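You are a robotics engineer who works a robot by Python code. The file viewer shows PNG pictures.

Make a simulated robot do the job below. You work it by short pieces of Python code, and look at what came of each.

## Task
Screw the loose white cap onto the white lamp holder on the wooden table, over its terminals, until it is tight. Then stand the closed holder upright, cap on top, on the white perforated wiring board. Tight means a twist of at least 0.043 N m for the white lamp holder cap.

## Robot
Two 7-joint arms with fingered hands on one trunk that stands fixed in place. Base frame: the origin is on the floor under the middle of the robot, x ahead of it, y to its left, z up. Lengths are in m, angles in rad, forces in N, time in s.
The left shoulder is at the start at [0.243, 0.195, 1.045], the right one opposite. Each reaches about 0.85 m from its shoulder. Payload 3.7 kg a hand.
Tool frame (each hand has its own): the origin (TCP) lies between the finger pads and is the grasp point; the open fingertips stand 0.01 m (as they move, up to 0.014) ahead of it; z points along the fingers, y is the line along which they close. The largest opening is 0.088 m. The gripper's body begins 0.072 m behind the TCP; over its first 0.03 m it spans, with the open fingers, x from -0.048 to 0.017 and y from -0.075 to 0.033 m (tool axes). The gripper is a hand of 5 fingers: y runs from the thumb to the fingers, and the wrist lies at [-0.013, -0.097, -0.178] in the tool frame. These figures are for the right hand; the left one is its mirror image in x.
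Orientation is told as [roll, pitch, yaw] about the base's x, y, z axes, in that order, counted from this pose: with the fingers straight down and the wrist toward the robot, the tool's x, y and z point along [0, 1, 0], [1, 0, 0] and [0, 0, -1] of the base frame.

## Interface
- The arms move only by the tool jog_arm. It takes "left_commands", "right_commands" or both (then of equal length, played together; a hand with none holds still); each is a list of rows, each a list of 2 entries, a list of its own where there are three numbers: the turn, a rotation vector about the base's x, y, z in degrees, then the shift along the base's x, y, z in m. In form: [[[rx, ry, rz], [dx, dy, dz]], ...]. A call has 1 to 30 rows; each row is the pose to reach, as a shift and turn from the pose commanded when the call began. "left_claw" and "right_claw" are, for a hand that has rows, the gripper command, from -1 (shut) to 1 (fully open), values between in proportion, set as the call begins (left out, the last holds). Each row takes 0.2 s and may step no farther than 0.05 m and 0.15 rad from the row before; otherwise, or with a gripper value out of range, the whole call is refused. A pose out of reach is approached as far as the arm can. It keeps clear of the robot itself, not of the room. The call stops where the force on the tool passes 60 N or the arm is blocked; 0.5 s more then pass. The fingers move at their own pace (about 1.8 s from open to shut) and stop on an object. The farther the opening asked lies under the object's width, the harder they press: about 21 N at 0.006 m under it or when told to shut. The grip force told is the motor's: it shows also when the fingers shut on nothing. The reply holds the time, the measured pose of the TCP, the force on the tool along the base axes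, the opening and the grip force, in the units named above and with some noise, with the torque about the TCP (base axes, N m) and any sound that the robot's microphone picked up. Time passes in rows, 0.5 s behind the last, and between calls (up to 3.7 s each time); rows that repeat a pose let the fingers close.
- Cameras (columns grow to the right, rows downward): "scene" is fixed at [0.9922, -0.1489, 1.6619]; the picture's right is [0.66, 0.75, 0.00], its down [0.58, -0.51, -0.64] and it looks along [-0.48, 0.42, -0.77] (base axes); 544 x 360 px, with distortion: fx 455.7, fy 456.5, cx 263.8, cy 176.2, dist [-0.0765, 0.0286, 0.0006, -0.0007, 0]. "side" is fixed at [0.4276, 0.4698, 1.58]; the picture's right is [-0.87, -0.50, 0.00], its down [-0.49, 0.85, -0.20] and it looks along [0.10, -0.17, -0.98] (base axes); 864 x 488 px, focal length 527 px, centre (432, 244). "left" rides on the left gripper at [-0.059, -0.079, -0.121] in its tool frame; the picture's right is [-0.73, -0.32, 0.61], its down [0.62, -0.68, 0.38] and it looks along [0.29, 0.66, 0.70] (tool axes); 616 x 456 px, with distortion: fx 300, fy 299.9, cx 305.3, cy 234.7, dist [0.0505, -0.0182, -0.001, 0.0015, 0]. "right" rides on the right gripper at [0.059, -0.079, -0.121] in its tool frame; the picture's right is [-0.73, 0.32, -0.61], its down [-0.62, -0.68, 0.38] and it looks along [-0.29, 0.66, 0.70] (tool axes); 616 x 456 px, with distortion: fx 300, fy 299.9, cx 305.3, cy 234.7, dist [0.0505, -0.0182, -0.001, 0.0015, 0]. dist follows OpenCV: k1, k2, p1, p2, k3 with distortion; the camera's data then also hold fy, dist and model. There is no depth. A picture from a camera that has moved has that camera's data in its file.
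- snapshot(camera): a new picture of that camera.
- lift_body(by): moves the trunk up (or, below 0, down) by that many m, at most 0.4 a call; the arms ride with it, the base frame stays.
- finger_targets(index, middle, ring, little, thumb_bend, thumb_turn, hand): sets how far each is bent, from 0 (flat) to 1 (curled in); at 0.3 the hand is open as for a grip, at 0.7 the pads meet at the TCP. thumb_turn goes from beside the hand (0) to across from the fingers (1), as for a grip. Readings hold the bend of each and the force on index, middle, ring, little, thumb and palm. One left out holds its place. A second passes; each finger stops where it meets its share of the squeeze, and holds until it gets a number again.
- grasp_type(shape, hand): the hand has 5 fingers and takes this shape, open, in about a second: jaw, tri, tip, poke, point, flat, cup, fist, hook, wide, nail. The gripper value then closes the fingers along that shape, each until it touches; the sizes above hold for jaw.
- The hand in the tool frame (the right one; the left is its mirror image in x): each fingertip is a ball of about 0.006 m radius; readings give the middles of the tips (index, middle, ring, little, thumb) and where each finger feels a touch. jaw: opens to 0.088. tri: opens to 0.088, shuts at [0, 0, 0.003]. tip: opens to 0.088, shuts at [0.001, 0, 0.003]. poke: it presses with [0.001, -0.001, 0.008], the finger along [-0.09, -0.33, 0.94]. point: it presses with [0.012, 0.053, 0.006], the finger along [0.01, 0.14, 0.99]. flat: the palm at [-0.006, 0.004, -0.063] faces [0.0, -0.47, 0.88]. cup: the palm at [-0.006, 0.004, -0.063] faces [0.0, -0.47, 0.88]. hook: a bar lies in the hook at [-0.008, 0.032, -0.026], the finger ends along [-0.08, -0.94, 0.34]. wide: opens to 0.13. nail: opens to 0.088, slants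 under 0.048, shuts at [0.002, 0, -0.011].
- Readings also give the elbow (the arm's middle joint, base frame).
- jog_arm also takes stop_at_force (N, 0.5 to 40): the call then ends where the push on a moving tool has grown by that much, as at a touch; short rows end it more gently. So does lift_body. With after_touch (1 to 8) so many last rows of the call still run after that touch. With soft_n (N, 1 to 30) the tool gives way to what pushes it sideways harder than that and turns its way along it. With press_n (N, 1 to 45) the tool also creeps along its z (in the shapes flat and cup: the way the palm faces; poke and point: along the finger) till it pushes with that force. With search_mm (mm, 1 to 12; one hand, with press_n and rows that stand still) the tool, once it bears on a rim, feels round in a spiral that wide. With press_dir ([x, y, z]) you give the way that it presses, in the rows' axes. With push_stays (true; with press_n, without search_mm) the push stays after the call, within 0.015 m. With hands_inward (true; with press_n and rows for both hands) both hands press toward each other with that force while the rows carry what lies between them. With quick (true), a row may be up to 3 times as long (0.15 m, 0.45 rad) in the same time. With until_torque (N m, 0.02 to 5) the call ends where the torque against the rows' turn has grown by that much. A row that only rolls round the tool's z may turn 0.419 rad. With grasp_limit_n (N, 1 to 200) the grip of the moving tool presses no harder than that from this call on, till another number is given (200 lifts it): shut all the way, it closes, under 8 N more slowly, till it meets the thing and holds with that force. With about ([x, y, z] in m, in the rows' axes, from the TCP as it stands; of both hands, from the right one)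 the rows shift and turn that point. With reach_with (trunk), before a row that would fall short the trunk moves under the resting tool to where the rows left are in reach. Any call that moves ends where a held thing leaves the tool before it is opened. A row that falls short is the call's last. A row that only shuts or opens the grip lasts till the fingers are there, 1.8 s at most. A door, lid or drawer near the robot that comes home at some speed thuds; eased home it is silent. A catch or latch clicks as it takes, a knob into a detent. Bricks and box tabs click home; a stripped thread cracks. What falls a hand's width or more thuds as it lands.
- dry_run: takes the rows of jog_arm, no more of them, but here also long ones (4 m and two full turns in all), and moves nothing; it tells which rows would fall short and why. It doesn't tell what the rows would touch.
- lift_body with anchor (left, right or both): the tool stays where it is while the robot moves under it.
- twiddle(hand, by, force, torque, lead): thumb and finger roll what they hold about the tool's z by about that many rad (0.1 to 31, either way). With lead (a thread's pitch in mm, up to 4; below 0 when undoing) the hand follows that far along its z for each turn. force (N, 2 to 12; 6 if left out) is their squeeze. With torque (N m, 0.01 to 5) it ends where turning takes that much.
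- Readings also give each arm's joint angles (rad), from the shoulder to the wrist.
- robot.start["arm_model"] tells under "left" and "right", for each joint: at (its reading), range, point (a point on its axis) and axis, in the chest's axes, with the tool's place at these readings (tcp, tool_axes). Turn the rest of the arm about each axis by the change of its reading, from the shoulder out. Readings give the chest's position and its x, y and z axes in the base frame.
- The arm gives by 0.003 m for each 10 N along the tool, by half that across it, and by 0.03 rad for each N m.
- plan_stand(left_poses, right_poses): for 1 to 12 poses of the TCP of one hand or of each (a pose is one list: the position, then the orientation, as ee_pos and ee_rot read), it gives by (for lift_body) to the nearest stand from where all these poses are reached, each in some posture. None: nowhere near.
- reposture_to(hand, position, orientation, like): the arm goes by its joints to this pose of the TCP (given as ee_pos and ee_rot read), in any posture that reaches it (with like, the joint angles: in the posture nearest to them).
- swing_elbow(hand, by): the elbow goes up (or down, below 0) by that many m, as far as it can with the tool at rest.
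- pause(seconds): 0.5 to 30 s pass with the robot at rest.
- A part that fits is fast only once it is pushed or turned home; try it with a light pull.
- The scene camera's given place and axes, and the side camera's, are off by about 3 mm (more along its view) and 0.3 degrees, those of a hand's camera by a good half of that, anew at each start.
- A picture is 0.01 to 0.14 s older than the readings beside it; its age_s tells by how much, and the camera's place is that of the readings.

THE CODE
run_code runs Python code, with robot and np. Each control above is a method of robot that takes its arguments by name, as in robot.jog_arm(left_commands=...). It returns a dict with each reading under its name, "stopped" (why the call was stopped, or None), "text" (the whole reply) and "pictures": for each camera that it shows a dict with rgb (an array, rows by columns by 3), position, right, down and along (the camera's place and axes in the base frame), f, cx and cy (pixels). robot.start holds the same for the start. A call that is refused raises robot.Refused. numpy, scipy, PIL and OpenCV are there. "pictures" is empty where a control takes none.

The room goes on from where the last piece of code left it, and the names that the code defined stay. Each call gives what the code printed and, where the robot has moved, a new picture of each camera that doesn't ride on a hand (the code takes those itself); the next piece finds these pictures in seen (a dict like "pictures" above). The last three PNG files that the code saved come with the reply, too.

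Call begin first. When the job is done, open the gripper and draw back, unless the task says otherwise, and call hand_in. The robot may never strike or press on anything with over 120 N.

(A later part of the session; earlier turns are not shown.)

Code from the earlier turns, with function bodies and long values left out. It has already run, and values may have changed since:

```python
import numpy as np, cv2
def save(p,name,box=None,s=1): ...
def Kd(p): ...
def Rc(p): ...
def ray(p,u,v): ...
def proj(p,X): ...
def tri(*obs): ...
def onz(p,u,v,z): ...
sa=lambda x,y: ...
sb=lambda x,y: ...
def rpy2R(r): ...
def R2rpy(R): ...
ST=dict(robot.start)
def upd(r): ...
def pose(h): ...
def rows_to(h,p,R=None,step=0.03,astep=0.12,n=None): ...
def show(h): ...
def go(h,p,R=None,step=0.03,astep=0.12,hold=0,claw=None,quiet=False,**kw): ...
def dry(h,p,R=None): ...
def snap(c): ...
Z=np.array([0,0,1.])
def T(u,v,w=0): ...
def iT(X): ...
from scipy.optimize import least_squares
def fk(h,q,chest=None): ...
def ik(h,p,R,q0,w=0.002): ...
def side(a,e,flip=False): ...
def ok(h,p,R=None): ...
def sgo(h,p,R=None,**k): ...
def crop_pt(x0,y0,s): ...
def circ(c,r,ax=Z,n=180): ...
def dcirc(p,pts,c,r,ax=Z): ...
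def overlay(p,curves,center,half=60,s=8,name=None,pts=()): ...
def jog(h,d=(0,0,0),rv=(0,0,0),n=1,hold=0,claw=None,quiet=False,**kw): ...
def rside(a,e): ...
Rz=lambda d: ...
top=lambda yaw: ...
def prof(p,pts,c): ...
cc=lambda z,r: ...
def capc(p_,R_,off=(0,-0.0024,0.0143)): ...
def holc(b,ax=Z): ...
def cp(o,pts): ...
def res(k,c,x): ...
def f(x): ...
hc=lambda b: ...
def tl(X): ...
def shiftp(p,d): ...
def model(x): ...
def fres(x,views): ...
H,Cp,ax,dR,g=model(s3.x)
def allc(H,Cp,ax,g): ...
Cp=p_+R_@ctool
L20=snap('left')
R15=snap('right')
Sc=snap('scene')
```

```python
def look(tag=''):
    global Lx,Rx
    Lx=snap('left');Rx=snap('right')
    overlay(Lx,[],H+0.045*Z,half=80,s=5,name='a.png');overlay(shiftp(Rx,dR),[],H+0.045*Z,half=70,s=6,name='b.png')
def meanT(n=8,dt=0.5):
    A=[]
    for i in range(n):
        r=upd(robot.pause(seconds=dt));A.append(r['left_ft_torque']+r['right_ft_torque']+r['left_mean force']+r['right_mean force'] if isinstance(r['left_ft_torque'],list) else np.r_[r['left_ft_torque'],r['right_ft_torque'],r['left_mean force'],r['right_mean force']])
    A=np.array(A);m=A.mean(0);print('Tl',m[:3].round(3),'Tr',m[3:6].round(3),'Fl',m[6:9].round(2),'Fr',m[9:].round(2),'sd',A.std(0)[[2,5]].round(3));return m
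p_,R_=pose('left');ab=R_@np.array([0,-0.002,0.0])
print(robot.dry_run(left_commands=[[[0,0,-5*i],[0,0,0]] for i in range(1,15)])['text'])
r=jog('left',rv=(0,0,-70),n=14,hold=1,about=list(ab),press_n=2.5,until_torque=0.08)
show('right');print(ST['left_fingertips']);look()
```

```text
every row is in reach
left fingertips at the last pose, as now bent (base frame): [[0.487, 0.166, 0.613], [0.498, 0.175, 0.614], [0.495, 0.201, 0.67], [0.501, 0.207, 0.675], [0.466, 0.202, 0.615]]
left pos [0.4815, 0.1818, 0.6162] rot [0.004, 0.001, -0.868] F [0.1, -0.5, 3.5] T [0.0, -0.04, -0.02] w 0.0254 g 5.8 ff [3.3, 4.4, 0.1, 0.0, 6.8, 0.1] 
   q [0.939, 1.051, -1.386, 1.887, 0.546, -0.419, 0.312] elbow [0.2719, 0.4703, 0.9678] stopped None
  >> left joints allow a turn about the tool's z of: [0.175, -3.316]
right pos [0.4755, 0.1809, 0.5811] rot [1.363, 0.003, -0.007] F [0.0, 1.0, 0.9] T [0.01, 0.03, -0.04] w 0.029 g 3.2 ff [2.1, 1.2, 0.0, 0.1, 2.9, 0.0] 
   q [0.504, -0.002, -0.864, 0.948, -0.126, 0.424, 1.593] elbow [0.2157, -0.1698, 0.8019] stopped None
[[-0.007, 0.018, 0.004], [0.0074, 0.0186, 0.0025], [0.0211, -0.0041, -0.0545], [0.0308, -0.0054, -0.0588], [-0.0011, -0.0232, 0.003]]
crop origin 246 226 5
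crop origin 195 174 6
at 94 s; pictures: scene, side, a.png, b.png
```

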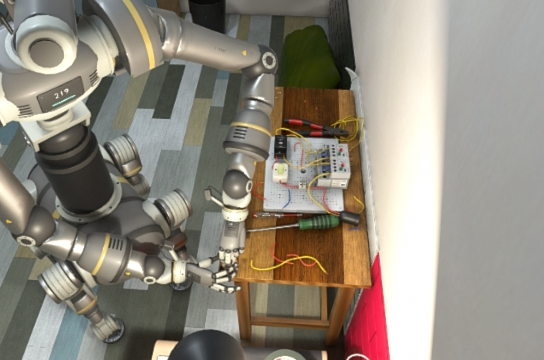

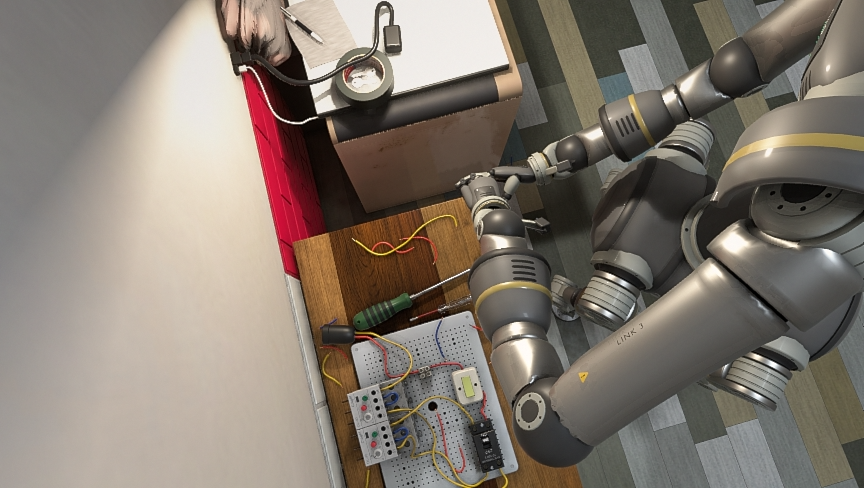

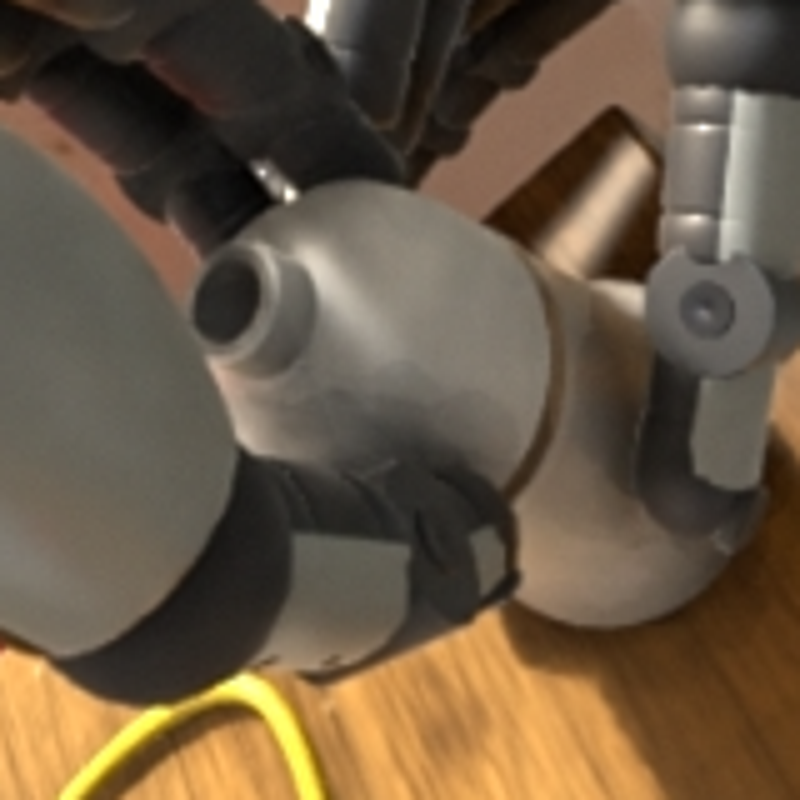

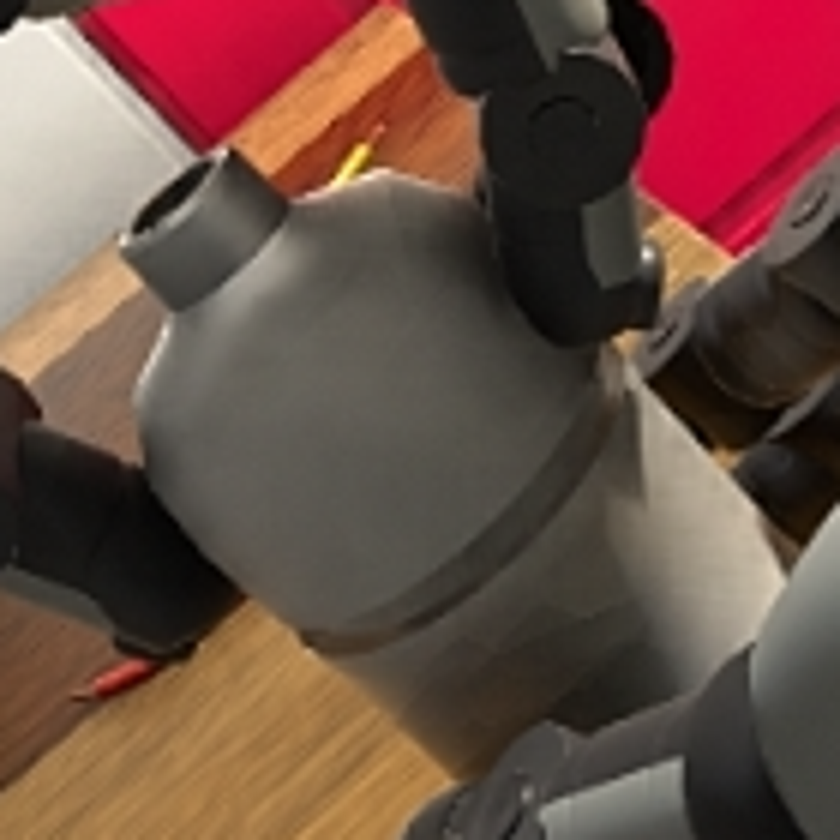

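```python
p_,R_=pose('left');CC=p_+R_@np.array([0,-0.002,0]);print(CC)
def regrip(yaw,z,lim=6):
    jog('left',hold=3,claw=0.1,quiet=True)
    p_,R_=pose('left');y0=np.degrees(ST['left_ee_rot'][2])
    ab=R_@np.array([0,-0.002,0]);d=np.array([CC[0],CC[1],z])-(p_+ab)
    n=int(np.ceil(abs(yaw-y0)/7))
    jog('left',d,rv=(0,0,yaw-y0),n=n,hold=1,about=list(ab),quiet=True)
    jog('left',hold=8,claw=-1,grasp_limit_n=lim);print('  mean',ST.get('left_mean force'),ST.get('right_mean force'),ST['left_fingertips'])
def turn(deg,per=5,tq=0.08,press=2.5):
    p_,R_=pose('left');ab=R_@np.array([0,-0.002,0.0]);y0=ST['left_ee_rot'][2]
    kw=dict(press_n=press) if press else {}
    r=jog('left',rv=(0,0,-deg),n=int(np.ceil(deg/per)),hold=1,about=list(ab),until_torque=tq,**kw)
    print('turned',np.degrees(y0-ST['left_ee_rot'][2]).round(1),'right T',ST['right_ft_torque'],ST['right_finger forces']);return r
regrip(25,0.6145)
look()
```

```text
[0.4802 0.1833 0.6162]
  >> left joints allow a turn about the tool's z of: [0.175, -3.316]
  >> left joints allow a turn about the tool's z of: [1.571, -2.094]
left pos [0.4813, 0.1832, 0.6153] rot [-0.003, 0.003, 0.437] F [0.4, 0.0, 0.3] T [-0.04, 0.03, -0.01] w 0.0267 g 6.2 ff [2.4, 3.5, 0.1, 0.0, 6.0, 0.0] 
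   q [0.396, 0.644, -0.785, 1.986, -0.239, -1.33, 1.419] elbow [0.184, 0.3787, 0.8519] stopped None
  >> left joints allow a turn about the tool's z of: [1.571, -2.094]
  mean [0.06, 0.04, 0.13] [-0.24, -0.03, 0.03] [[-0.0076, 0.017, 0.0026], [0.0089, 0.0178, 0.004], [0.0203, -0.0034, -0.0541], [0.0314, -0.0052, -0.0586], [0.0006, -0.0232, 0.0019]]
crop origin 247 220 5
crop origin 195 175 6
at 102 s; pictures: scene, side, a.png, b.png
```

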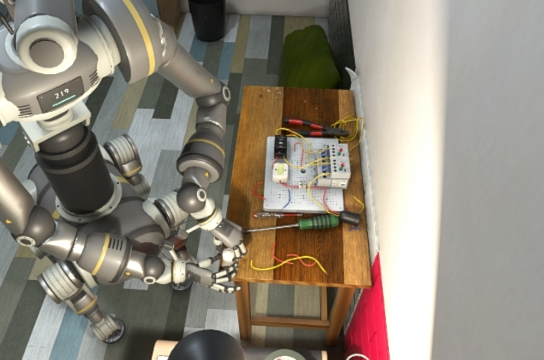

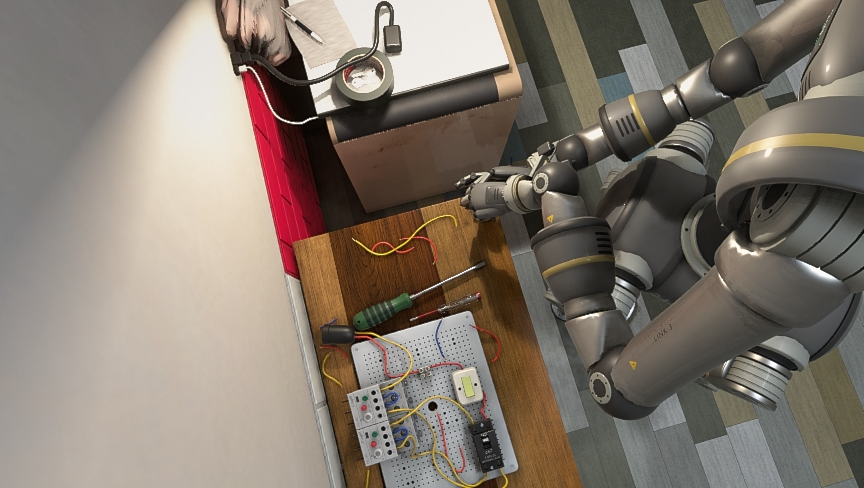

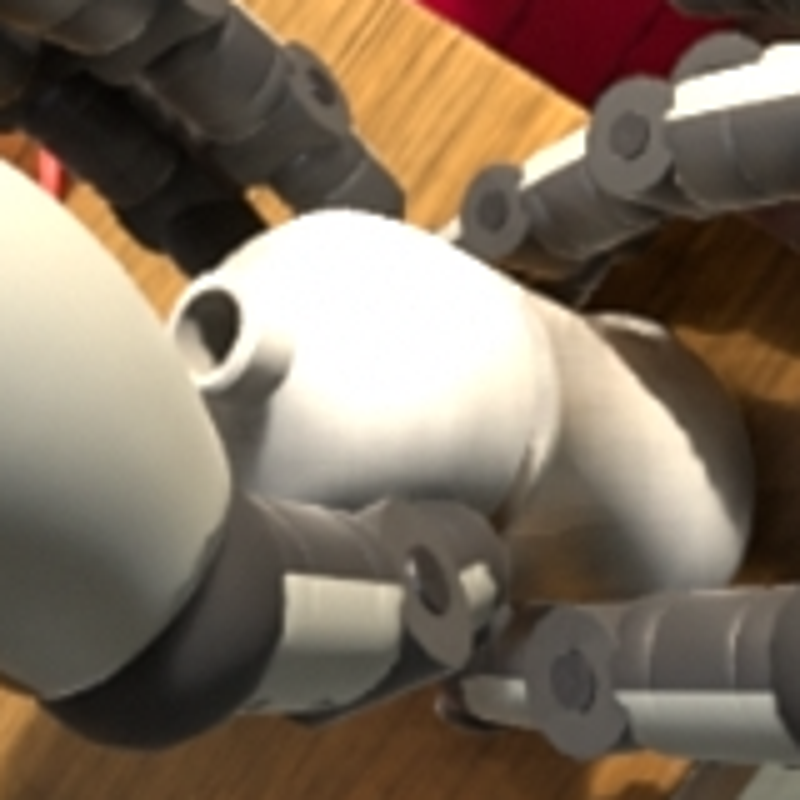

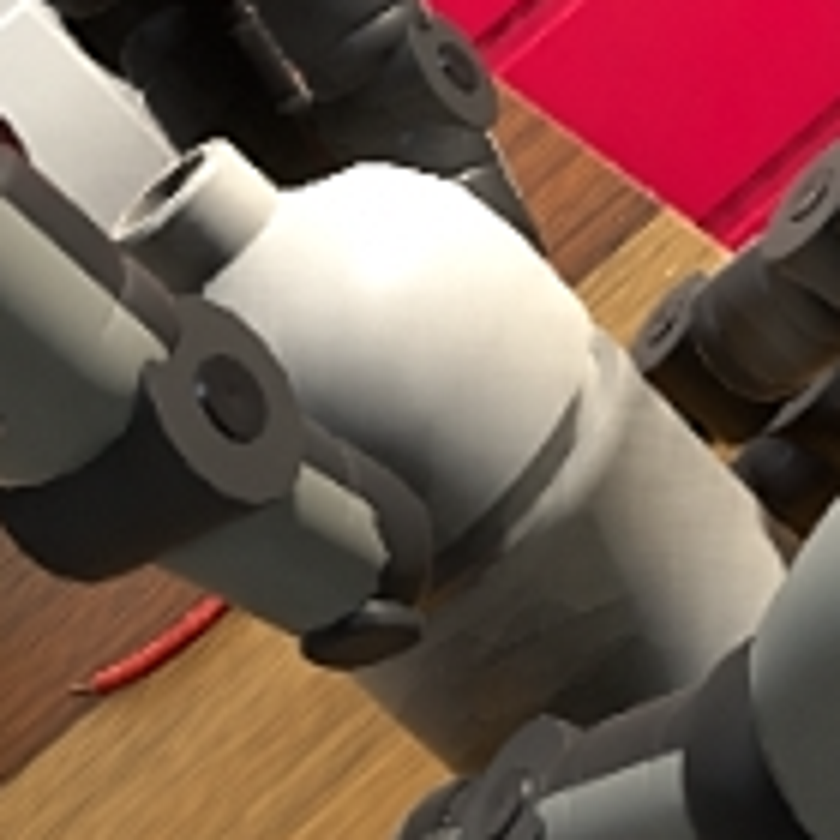

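```python
r=turn(75,tq=0.07)
look()
```

```text
left pos [0.4821, 0.1822, 0.6124] rot [0.0, -0.004, -0.869] F [-0.9, -0.5, 1.7] T [0.03, 0.01, 0.0] w 0.0269 g 5.8 ff [3.3, 3.8, 0.0, 0.0, 7.0, 0.0] 
   q [0.915, 1.042, -1.354, 1.874, 0.578, -0.417, 0.272] elbow [0.2726, 0.4677, 0.9585] stopped None
  >> left joints allow a turn about the tool's z of: [0.175, -3.316]
turned 74.8 right T [-0.01, 0.07, 0.01] [2.2, 1.4, 0.1, 0.0, 2.7, 0.0]
crop origin 246 226 5
crop origin 195 175 6
at 106 s; pictures: scene, side, a.png, b.png
```

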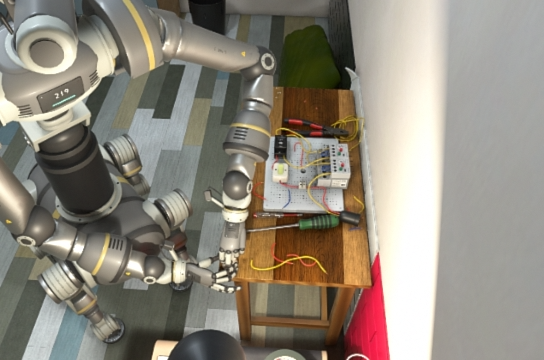

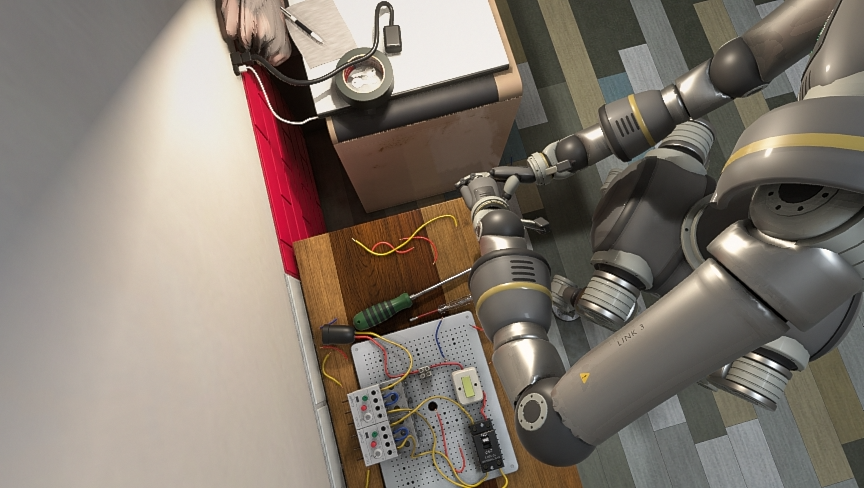

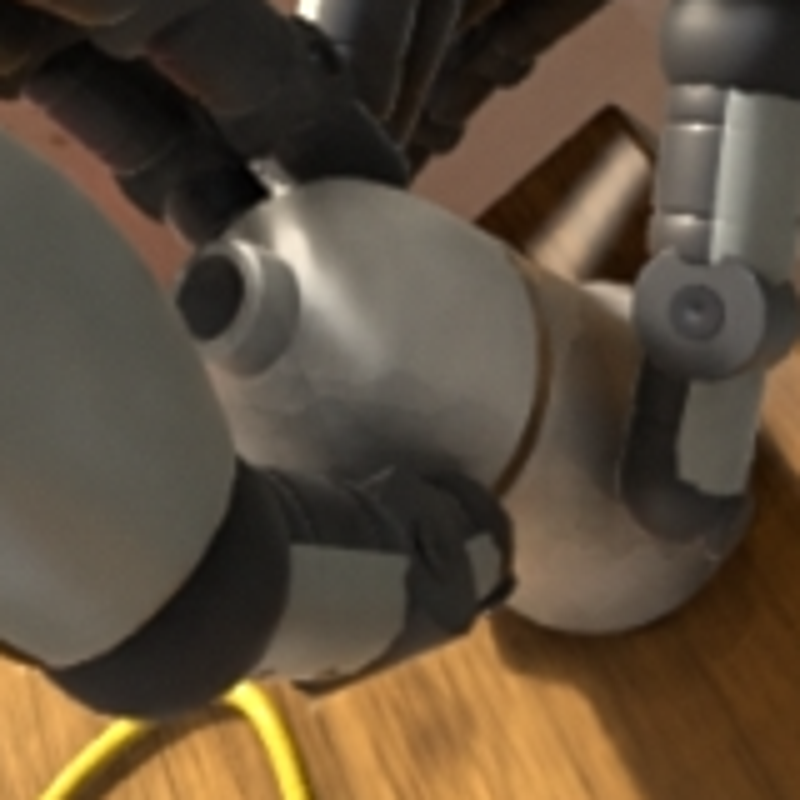

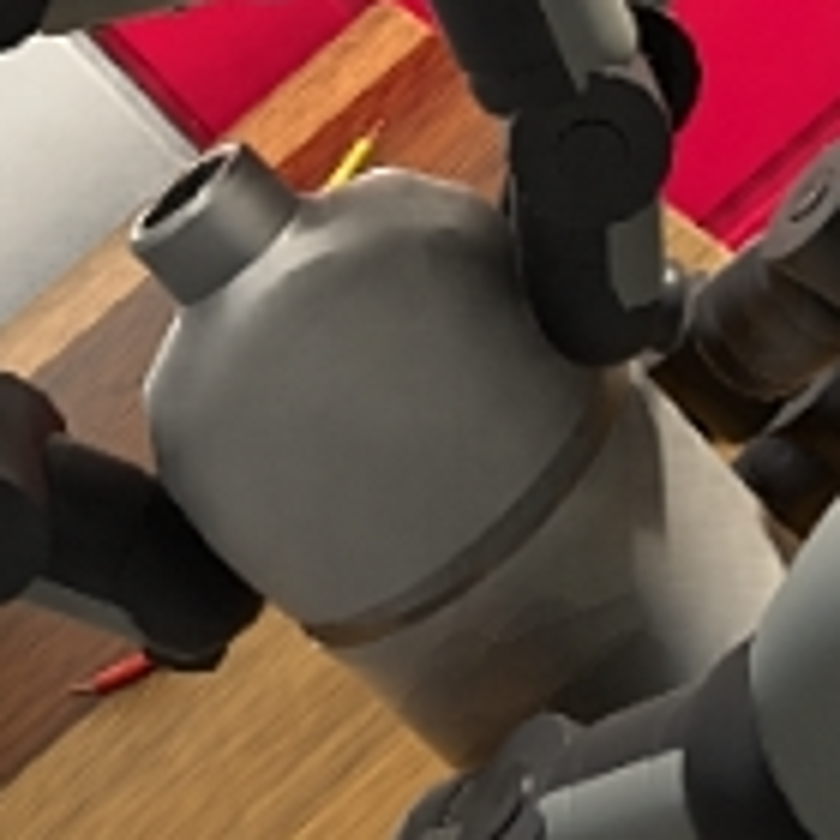

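```python
hist=[]
def gapview(name='c.png'):
    Rx=snap('right');hist.append(Rx['rgb'][200:300,225:325].copy())
    save(np.hstack(hist[-4:]),name,s=4)
hist.append(Rx['rgb'][200:300,225:325].copy())
regrip(25,0.6135)
r=turn(75,tq=0.07)
gapview()
```

```text
>> left joints allow a turn about the tool's z of: [0.175, -3.316]
  >> left joints allow a turn about the tool's z of: [1.571, -2.094]
left pos [0.482, 0.183, 0.6122] rot [0.0, 0.0, 0.434] F [0.2, -0.6, 1.4] T [0.02, -0.03, 0.0] w 0.0264 g 5.6 ff [3.3, 3.0, 0.0, 0.0, 6.2, 0.1] 
   q [0.361, 0.613, -0.737, 1.977, -0.258, -1.314, 1.377] elbow [0.1728, 0.3687, 0.8484] stopped None
  >> left joints allow a turn about the tool's z of: [1.571, -2.094]
  mean [0.05, -0.06, 0.27] [0.06, 0.23, 0.07] [[-0.007, 0.018, 0.0042], [0.0079, 0.0176, 0.0039], [0.0207, -0.0037, -0.0553], [0.0313, -0.0048, -0.0598], [0.0003, -0.0232, 0.0023]]
left pos [0.4808, 0.1806, 0.6117] rot [0.0, -0.002, -0.878] F [0.5, -0.8, 2.2] T [0.0, 0.0, 0.01] w 0.0266 g 6.0 ff [3.5, 3.3, 0.0, 0.0, 6.4, 0.0] 
   q [0.894, 1.035, -1.33, 1.868, 0.613, -0.421, 0.22] elbow [0.2679, 0.4658, 0.9587] stopped None
  >> left joints allow a turn about the tool's z of: [0.175, -3.491]
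turned 75.2 right T [0.0, 0.0, -0.01] [2.0, 1.3, 0.1, 0.0, 2.8, 0.0]
at 117 s; pictures: scene, side, c.png
```

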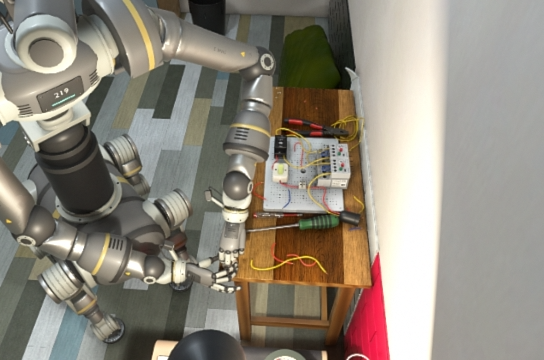

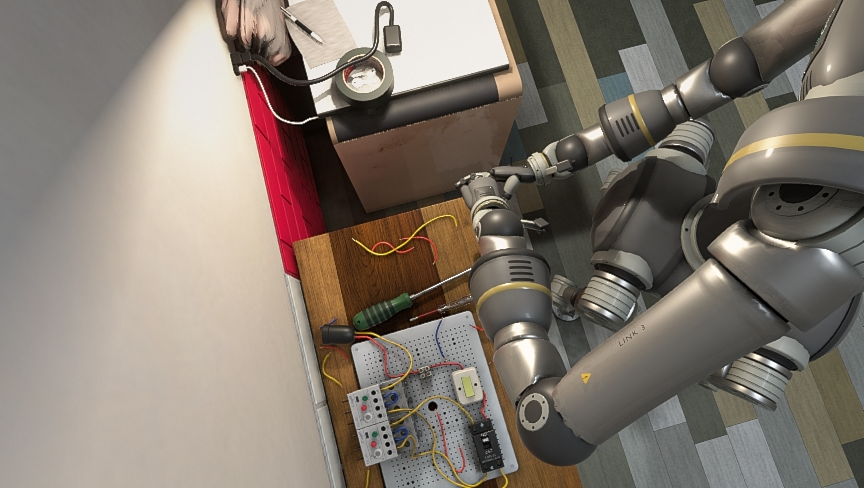

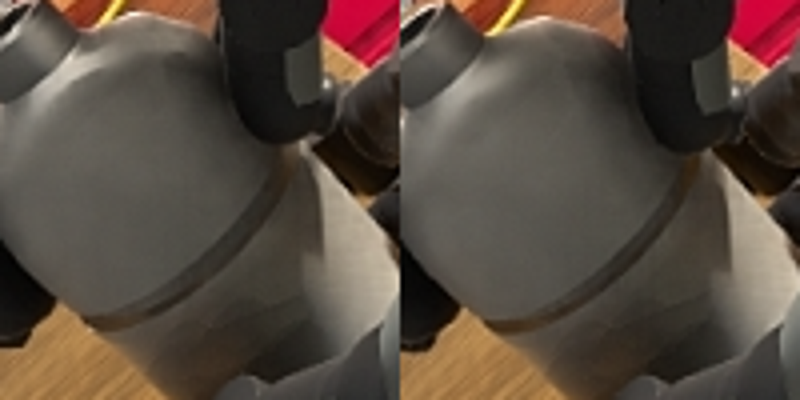

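```python
for k in range(2):
    regrip(25,0.6135)
    r=turn(75,tq=0.06)
    gapview()
    if r['stopped']: break
```

```text
>> left joints allow a turn about the tool's z of: [0.175, -3.491]
  >> left joints allow a turn about the tool's z of: [1.571, -2.094]
left pos [0.4806, 0.185, 0.6125] rot [0.003, 0.003, 0.438] F [0.6, -0.6, -0.3] T [-0.01, -0.03, -0.01] w 0.027 g 6.0 ff [3.5, 3.1, 0.0, 0.1, 6.1, 0.1] 
   q [0.332, 0.588, -0.695, 1.981, -0.269, -1.307, 1.339] elbow [0.1677, 0.3637, 0.8417] stopped None
  >> left joints allow a turn about the tool's z of: [1.571, -2.094]
  mean [0.03, -0.17, 0.0] [0.02, 0.12, 0.07] [[-0.007, 0.0173, 0.0035], [0.0079, 0.0177, 0.0034], [0.0213, -0.004, -0.0538], [0.0309, -0.0049, -0.0599], [0.0004, -0.0236, 0.0019]]
left pos [0.4814, 0.1837, 0.6113] rot [0.005, -0.004, -0.87] F [0.8, -1.0, 2.5] T [-0.02, 0.0, 0.03] w 0.027 g 5.7 ff [4.0, 4.2, 0.1, 0.0, 6.0, 0.0] 
   q [0.845, 1.031, -1.272, 1.871, 0.609, -0.435, 0.201] elbow [0.2611, 0.4634, 0.9556] stopped None
  >> left joints allow a turn about the tool's z of: [0.175, -3.491]
turned 74.9 right T [-0.01, 0.0, -0.01] [1.6, 0.9, 0.0, 0.1, 3.4, 0.1]
  >> left joints allow a turn about the tool's z of: [0.175, -3.491]
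  >> left joints allow a turn about the tool's z of: [1.571, -2.094]
left pos [0.4816, 0.185, 0.6137] rot [-0.002, -0.001, 0.432] F [1.2, 0.5, -0.4] T [0.02, 0.03, 0.03] w 0.0268 g 5.9 ff [4.5, 2.3, 0.0, 0.0, 5.2, 0.1] 
   q [0.302, 0.564, -0.648, 1.988, -0.279, -1.29, 1.295] elbow [0.1592, 0.3582, 0.8386] stopped None
  >> left joints allow a turn about the tool's z of: [1.571, -2.094]
  mean [0.39, -0.04, 0.21] [-0.53, -0.15, 0.17] [[-0.0068, 0.0168, 0.0045], [0.0081, 0.0162, 0.0029], [0.021, -0.004, -0.0539], [0.0305, -0.0043, -0.0584], [0.0007, -0.025, 0.0022]]
left pos [0.4805, 0.1826, 0.613] rot [0.001, -0.005, -0.874] F [2.4, -0.9, 2.2] T [-0.02, 0.01, 0.02] w 0.0265 g 6.3 ff [4.9, 3.5, 0.1, 0.1, 5.0, 0.0] 
   q [0.824, 1.031, -1.237, 1.876, 0.641, -0.443, 0.159] elbow [0.2619, 0.4693, 0.9512] stopped None
  >> left joints allow a turn about the tool's z of: [0.175, -3.491]
turned 74.8 right T [0.01, -0.02, 0.02] [1.2, 0.9, 0.0, 0.1, 3.9, 0.0]
at 139 s; pictures: scene, side, c.png
```

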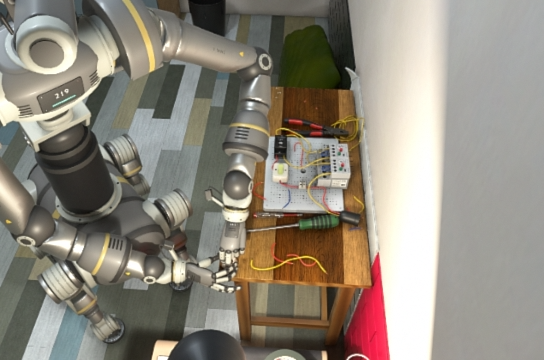

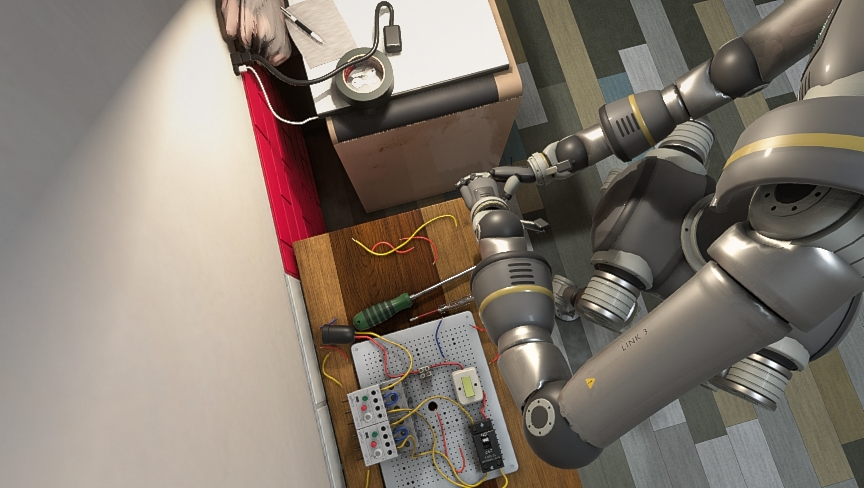

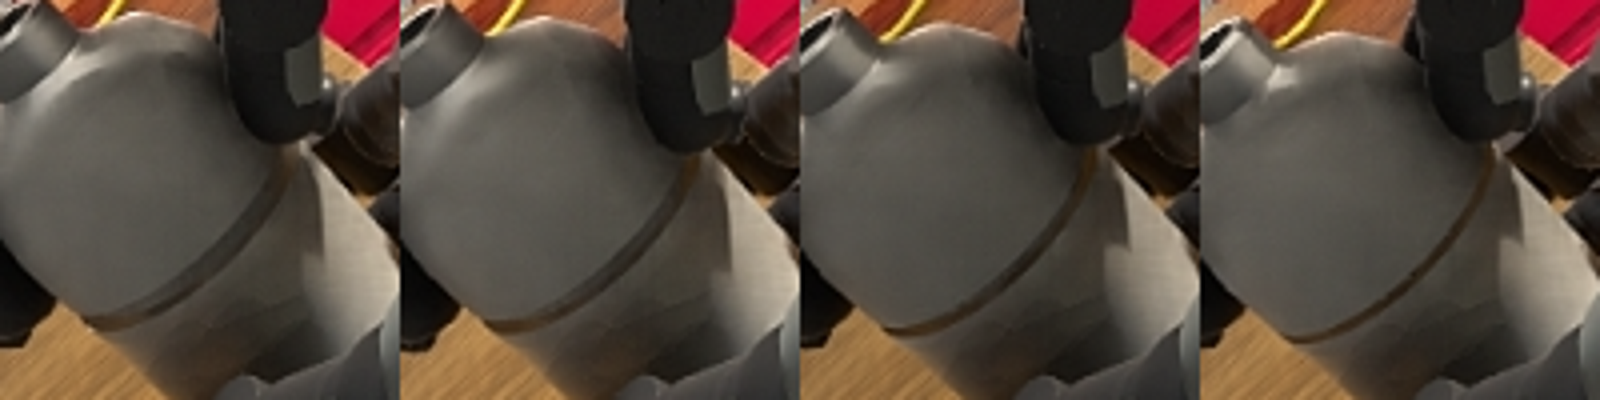

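```python
jog('left',hold=3,claw=0.1,quiet=True)
jog('right',hold=1,grasp_limit_n=16,quiet=True)
print(ST['right_finger forces'])
r=upd(robot.finger_targets(index=0.7,middle=0.7,thumb_bend=0.7,hand='right'));print(ST['right_bend'],ST['right_finger forces'])
r=upd(robot.pause(seconds=2));print(ST['right_bend'],ST['right_finger forces'],ST['right_mean force'],ST['right_fingertips'],ST['right_touch'])
Lx=snap('left');Rx=snap('right')
Hn=np.array([H[0],H[1],H[2]])
ref=[circ(Hn,.021),circ(Hn+.04*Z,.0178),circ(Hn+.0705*Z,.0058)]
overlay(Lx,ref,H+0.04*Z,half=80,s=6,name='a.png');overlay(shiftp(Rx,dR),ref,H+0.04*Z,half=80,s=6,name='b.png')
```

```text
>> left joints allow a turn about the tool's z of: [0.175, -3.491]
  >> right joints allow a turn about the tool's z of: [2.793, -0.524]
[1.7, 1.3, 0.0, 0.0, 3.0, 0.0]
[0.58, 0.55, 0.0, 0.02, 0.52, 0.99] [1.1, 0.6, 0.0, 0.0, 1.6, 0.0]
[0.58, 0.56, 0.0, 0.02, 0.5, 0.98] [2.9, 2.9, 0.0, 0.0, 5.1, 0.0] [0.01, 0.17, 0.28] [[0.0049, 0.0183, 0.0039], [-0.0084, 0.0195, 0.005], [-0.0271, 0.0824, -0.0198], [-0.0438, 0.0636, -0.0302], [0.0022, -0.0244, -0.0008]] [[0.0055, 0.0146, 0.0034], [-0.0103, 0.0155, 0.004], None, None, [0.0024, -0.0199, -0.0007]]
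crop origin 250 223 6
crop origin 190 173 6
at 145 s; pictures: scene, side, a.png, b.png
```

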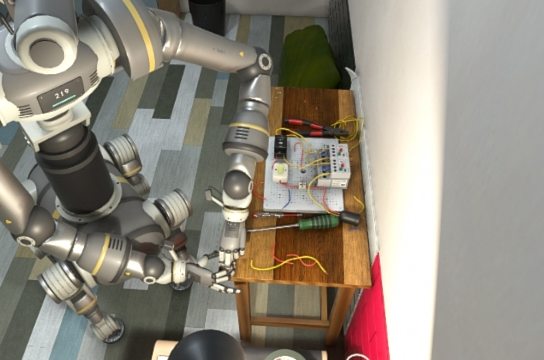

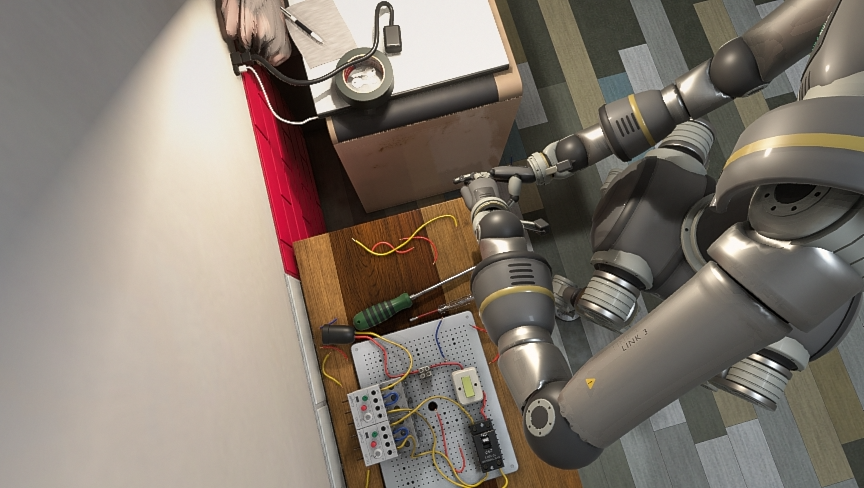

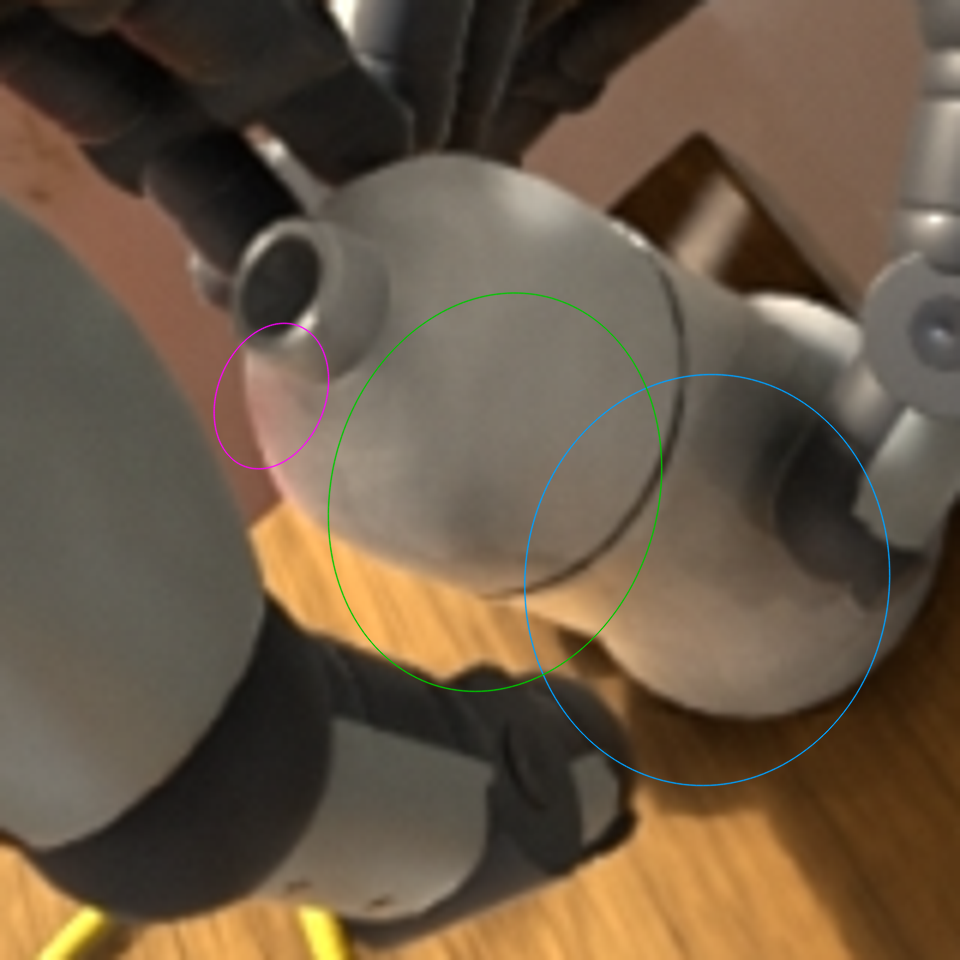

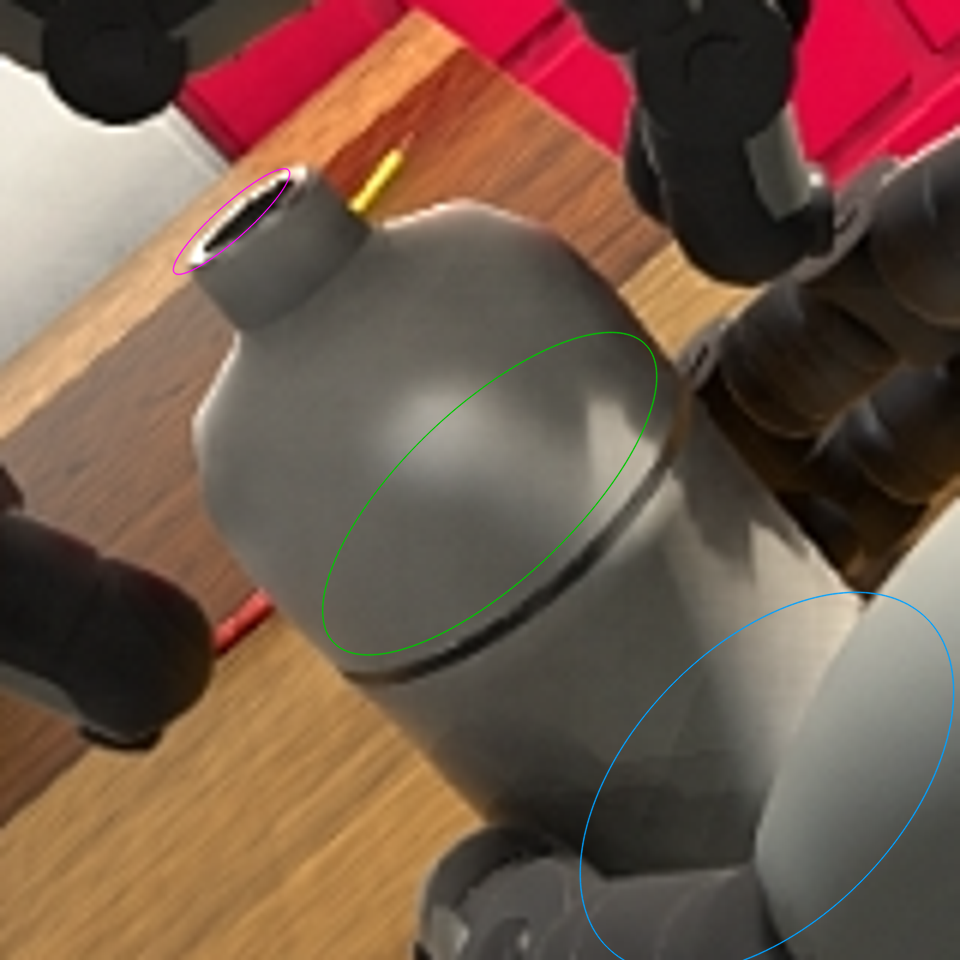

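```python
def fitasm(views,x0=None):
    def f(x):
        B=x[:3];a=np.array([x[3],x[4],1.]);a/=np.linalg.norm(a);out=[]
        for p,o,isR in views:
            if isR:p=shiftp(p,x[5:8])
            if 'nipc' in o: out+=list(proj(p,B+(0.0405+0.0298)*a)-np.array(o['nipc'][0]))
            if 'rim' in o: out+=list(dcirc(p,o['rim'],B+0.0405*a,.0178,a))
            if 'base' in o: out+=list(dcirc(p,o['base'],B,.0212,a))
        return np.r_[out,(x[5:8]-dR)/0.004,(B[2]-0.5586)/0.002]
    s=least_squares(f,np.r_[H if x0 is None else x0,0,0,dR],x_scale=[.001]*3+[.03]*2+[.001]*3,jac='3-point');print(s.x,s.fun.round(1));return s.x
oL=(250,223,6);oR=(190,173,6)
xa=fitasm([(Lx,dict(nipc=cp(oL,[(283,285)]),rim=cp(oL,[(648,247),(680,340),(665,450),(608,542),(540,584),(485,594)]),base=cp(oL,[(625,660),(700,708),(790,715),(870,672),(925,600),(790,293),(850,318)])),0),
 (Rx,dict(nipc=cp(oR,[(248,217)]),rim=cp(oR,[(345,672),(400,670),(480,630),(570,555),(650,470),(685,400)])),1)],x0=H+[-.005,-.005,0])
a=np.array([xa[3],xa[4],1]);ref=[circ(xa[:3],.0212,a),circ(xa[:3]+.0405*a,.0178,a),circ(xa[:3]+.0703*a,.0058,a)]
overlay(Lx,ref,H+0.04*Z,half=80,s=6,name='a.png');overlay(shiftp(Rx,xa[5:8]),ref,H+0.04*Z,half=80,s=6,name='b.png')
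p_,R_=pose('left');print('cap centre in left tool',R_.T@(xa[:3]+.052*a-p_),iT(xa[:3]))
```

```text
[ 0.4747  0.1782  0.5614  0.0834 -0.0068  0.0002  0.0001 -0.0014] [-0.2  0.1  0.2  0.4  0.3  0.1  0.3  0.1  0.7  0.3  0.7  0.4  0.3  1.3
  0.1  0.3 -0.6  0.3  0.4  0.1  0.9  0.1  0.9  0.6 -0.5  0.4  1.4]
crop origin 250 223 6
crop origin 187 179 6
cap centre in left tool [-0.004   0.0032 -0.0009] [0.0265 0.0382 0.0084]
at 145 s; pictures: a.png, b.png
```

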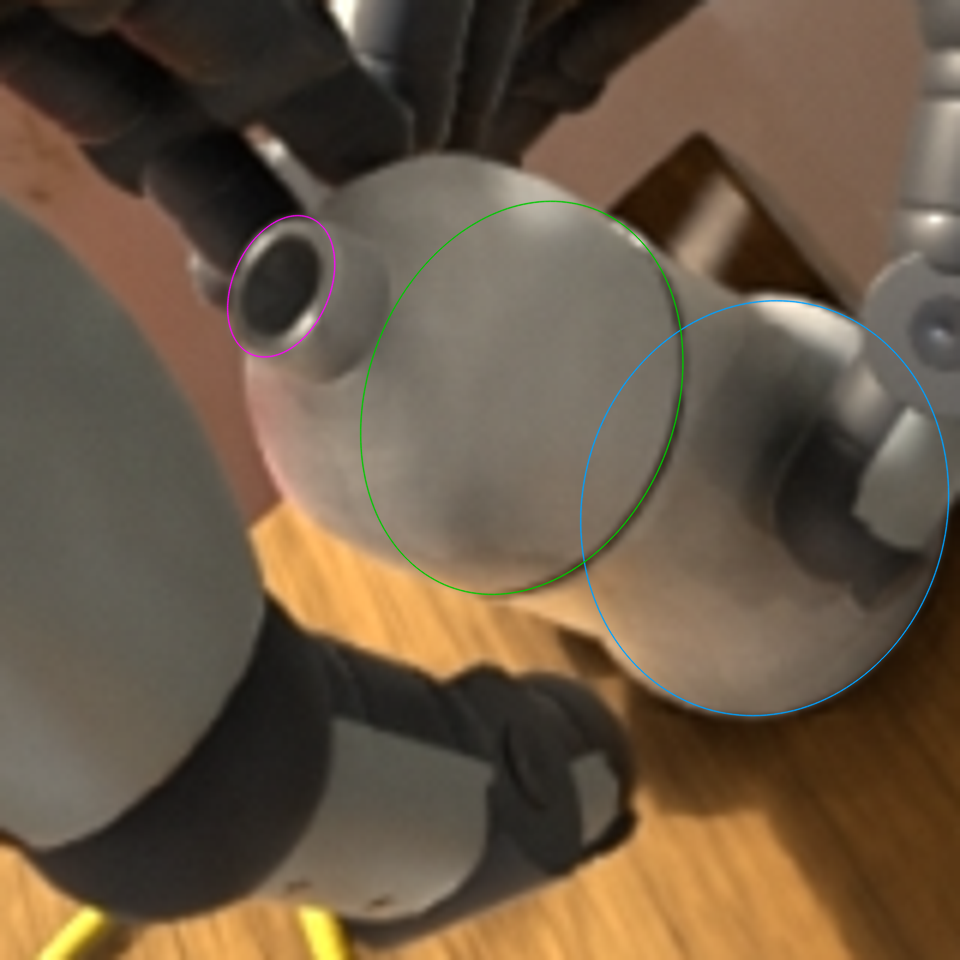

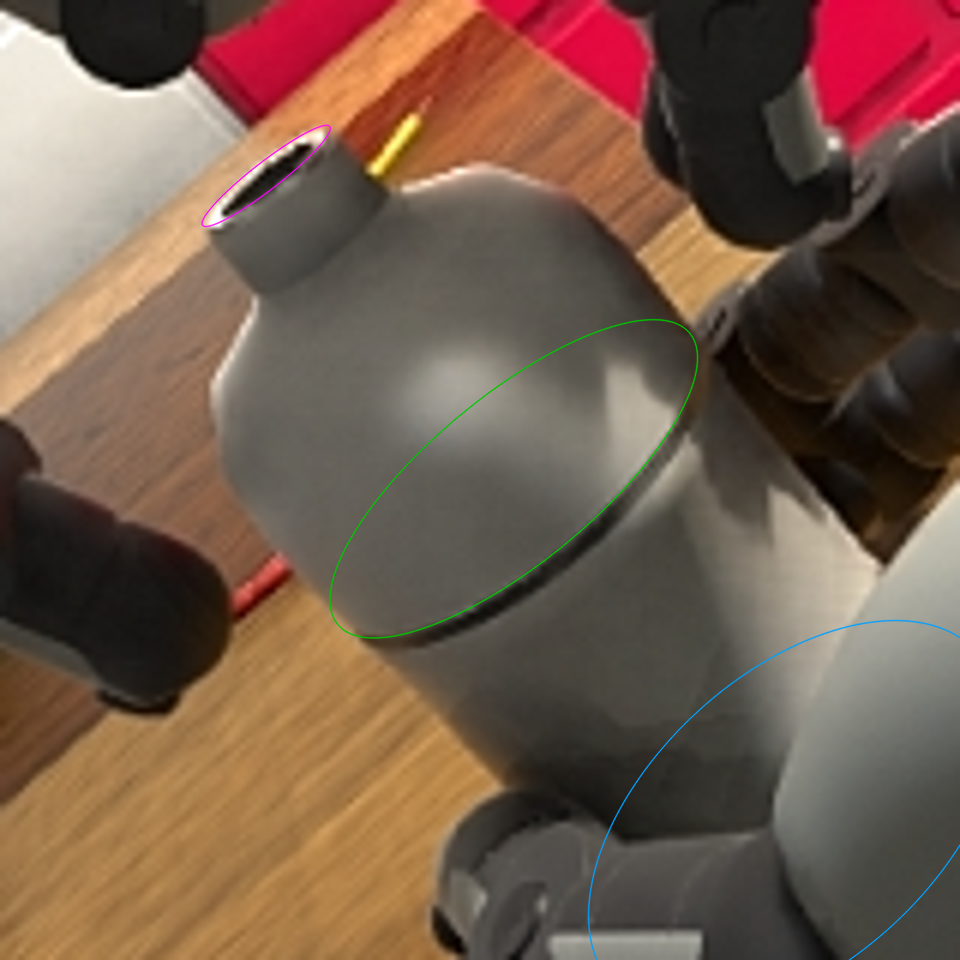

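```python
jog('right',(0.006,0.0045,0),rv=(0,-4.5,0),n=6,hold=3,stop_at_force=4)
print(ST.get('right_mean force'),ST.get('left_mean force'))
Lx=snap('left');Rx=snap('right')
p_,R_=pose('left');c=p_+R_@np.array([0.0019,0.0011,0]);Hn=np.array([c[0],c[1],0.5595])
ref=[circ(Hn,.0212),circ(Hn+.0405*Z,.0178),circ(Hn+.0703*Z,.0058)]
overlay(Lx,ref,H+0.04*Z,half=80,s=6,name='a.png');overlay(shiftp(Rx,dR),ref,H+0.04*Z,half=80,s=6,name='b.png')
```

```text
right pos [0.4825, 0.186, 0.5801] rot [1.365, -0.074, -0.007] F [-0.1, 0.0, -0.4] T [0.05, -0.02, 0.0] w 0.0276 g 4.8 ff [2.5, 2.6, 0.1, 0.0, 4.9, 0.0] 
   q [0.538, -0.031, -0.874, 0.864, -0.065, 0.51, 1.485] elbow [0.2264, -0.1626, 0.8009] stopped None
  >> right joints allow a turn about the tool's z of: [2.793, -0.349]
[-0.07, 0.04, -0.11] [-0.03, 0.04, 0.12]
crop origin 250 223 6
crop origin 194 179 6
at 147 s; pictures: scene, side, a.png, b.png
```

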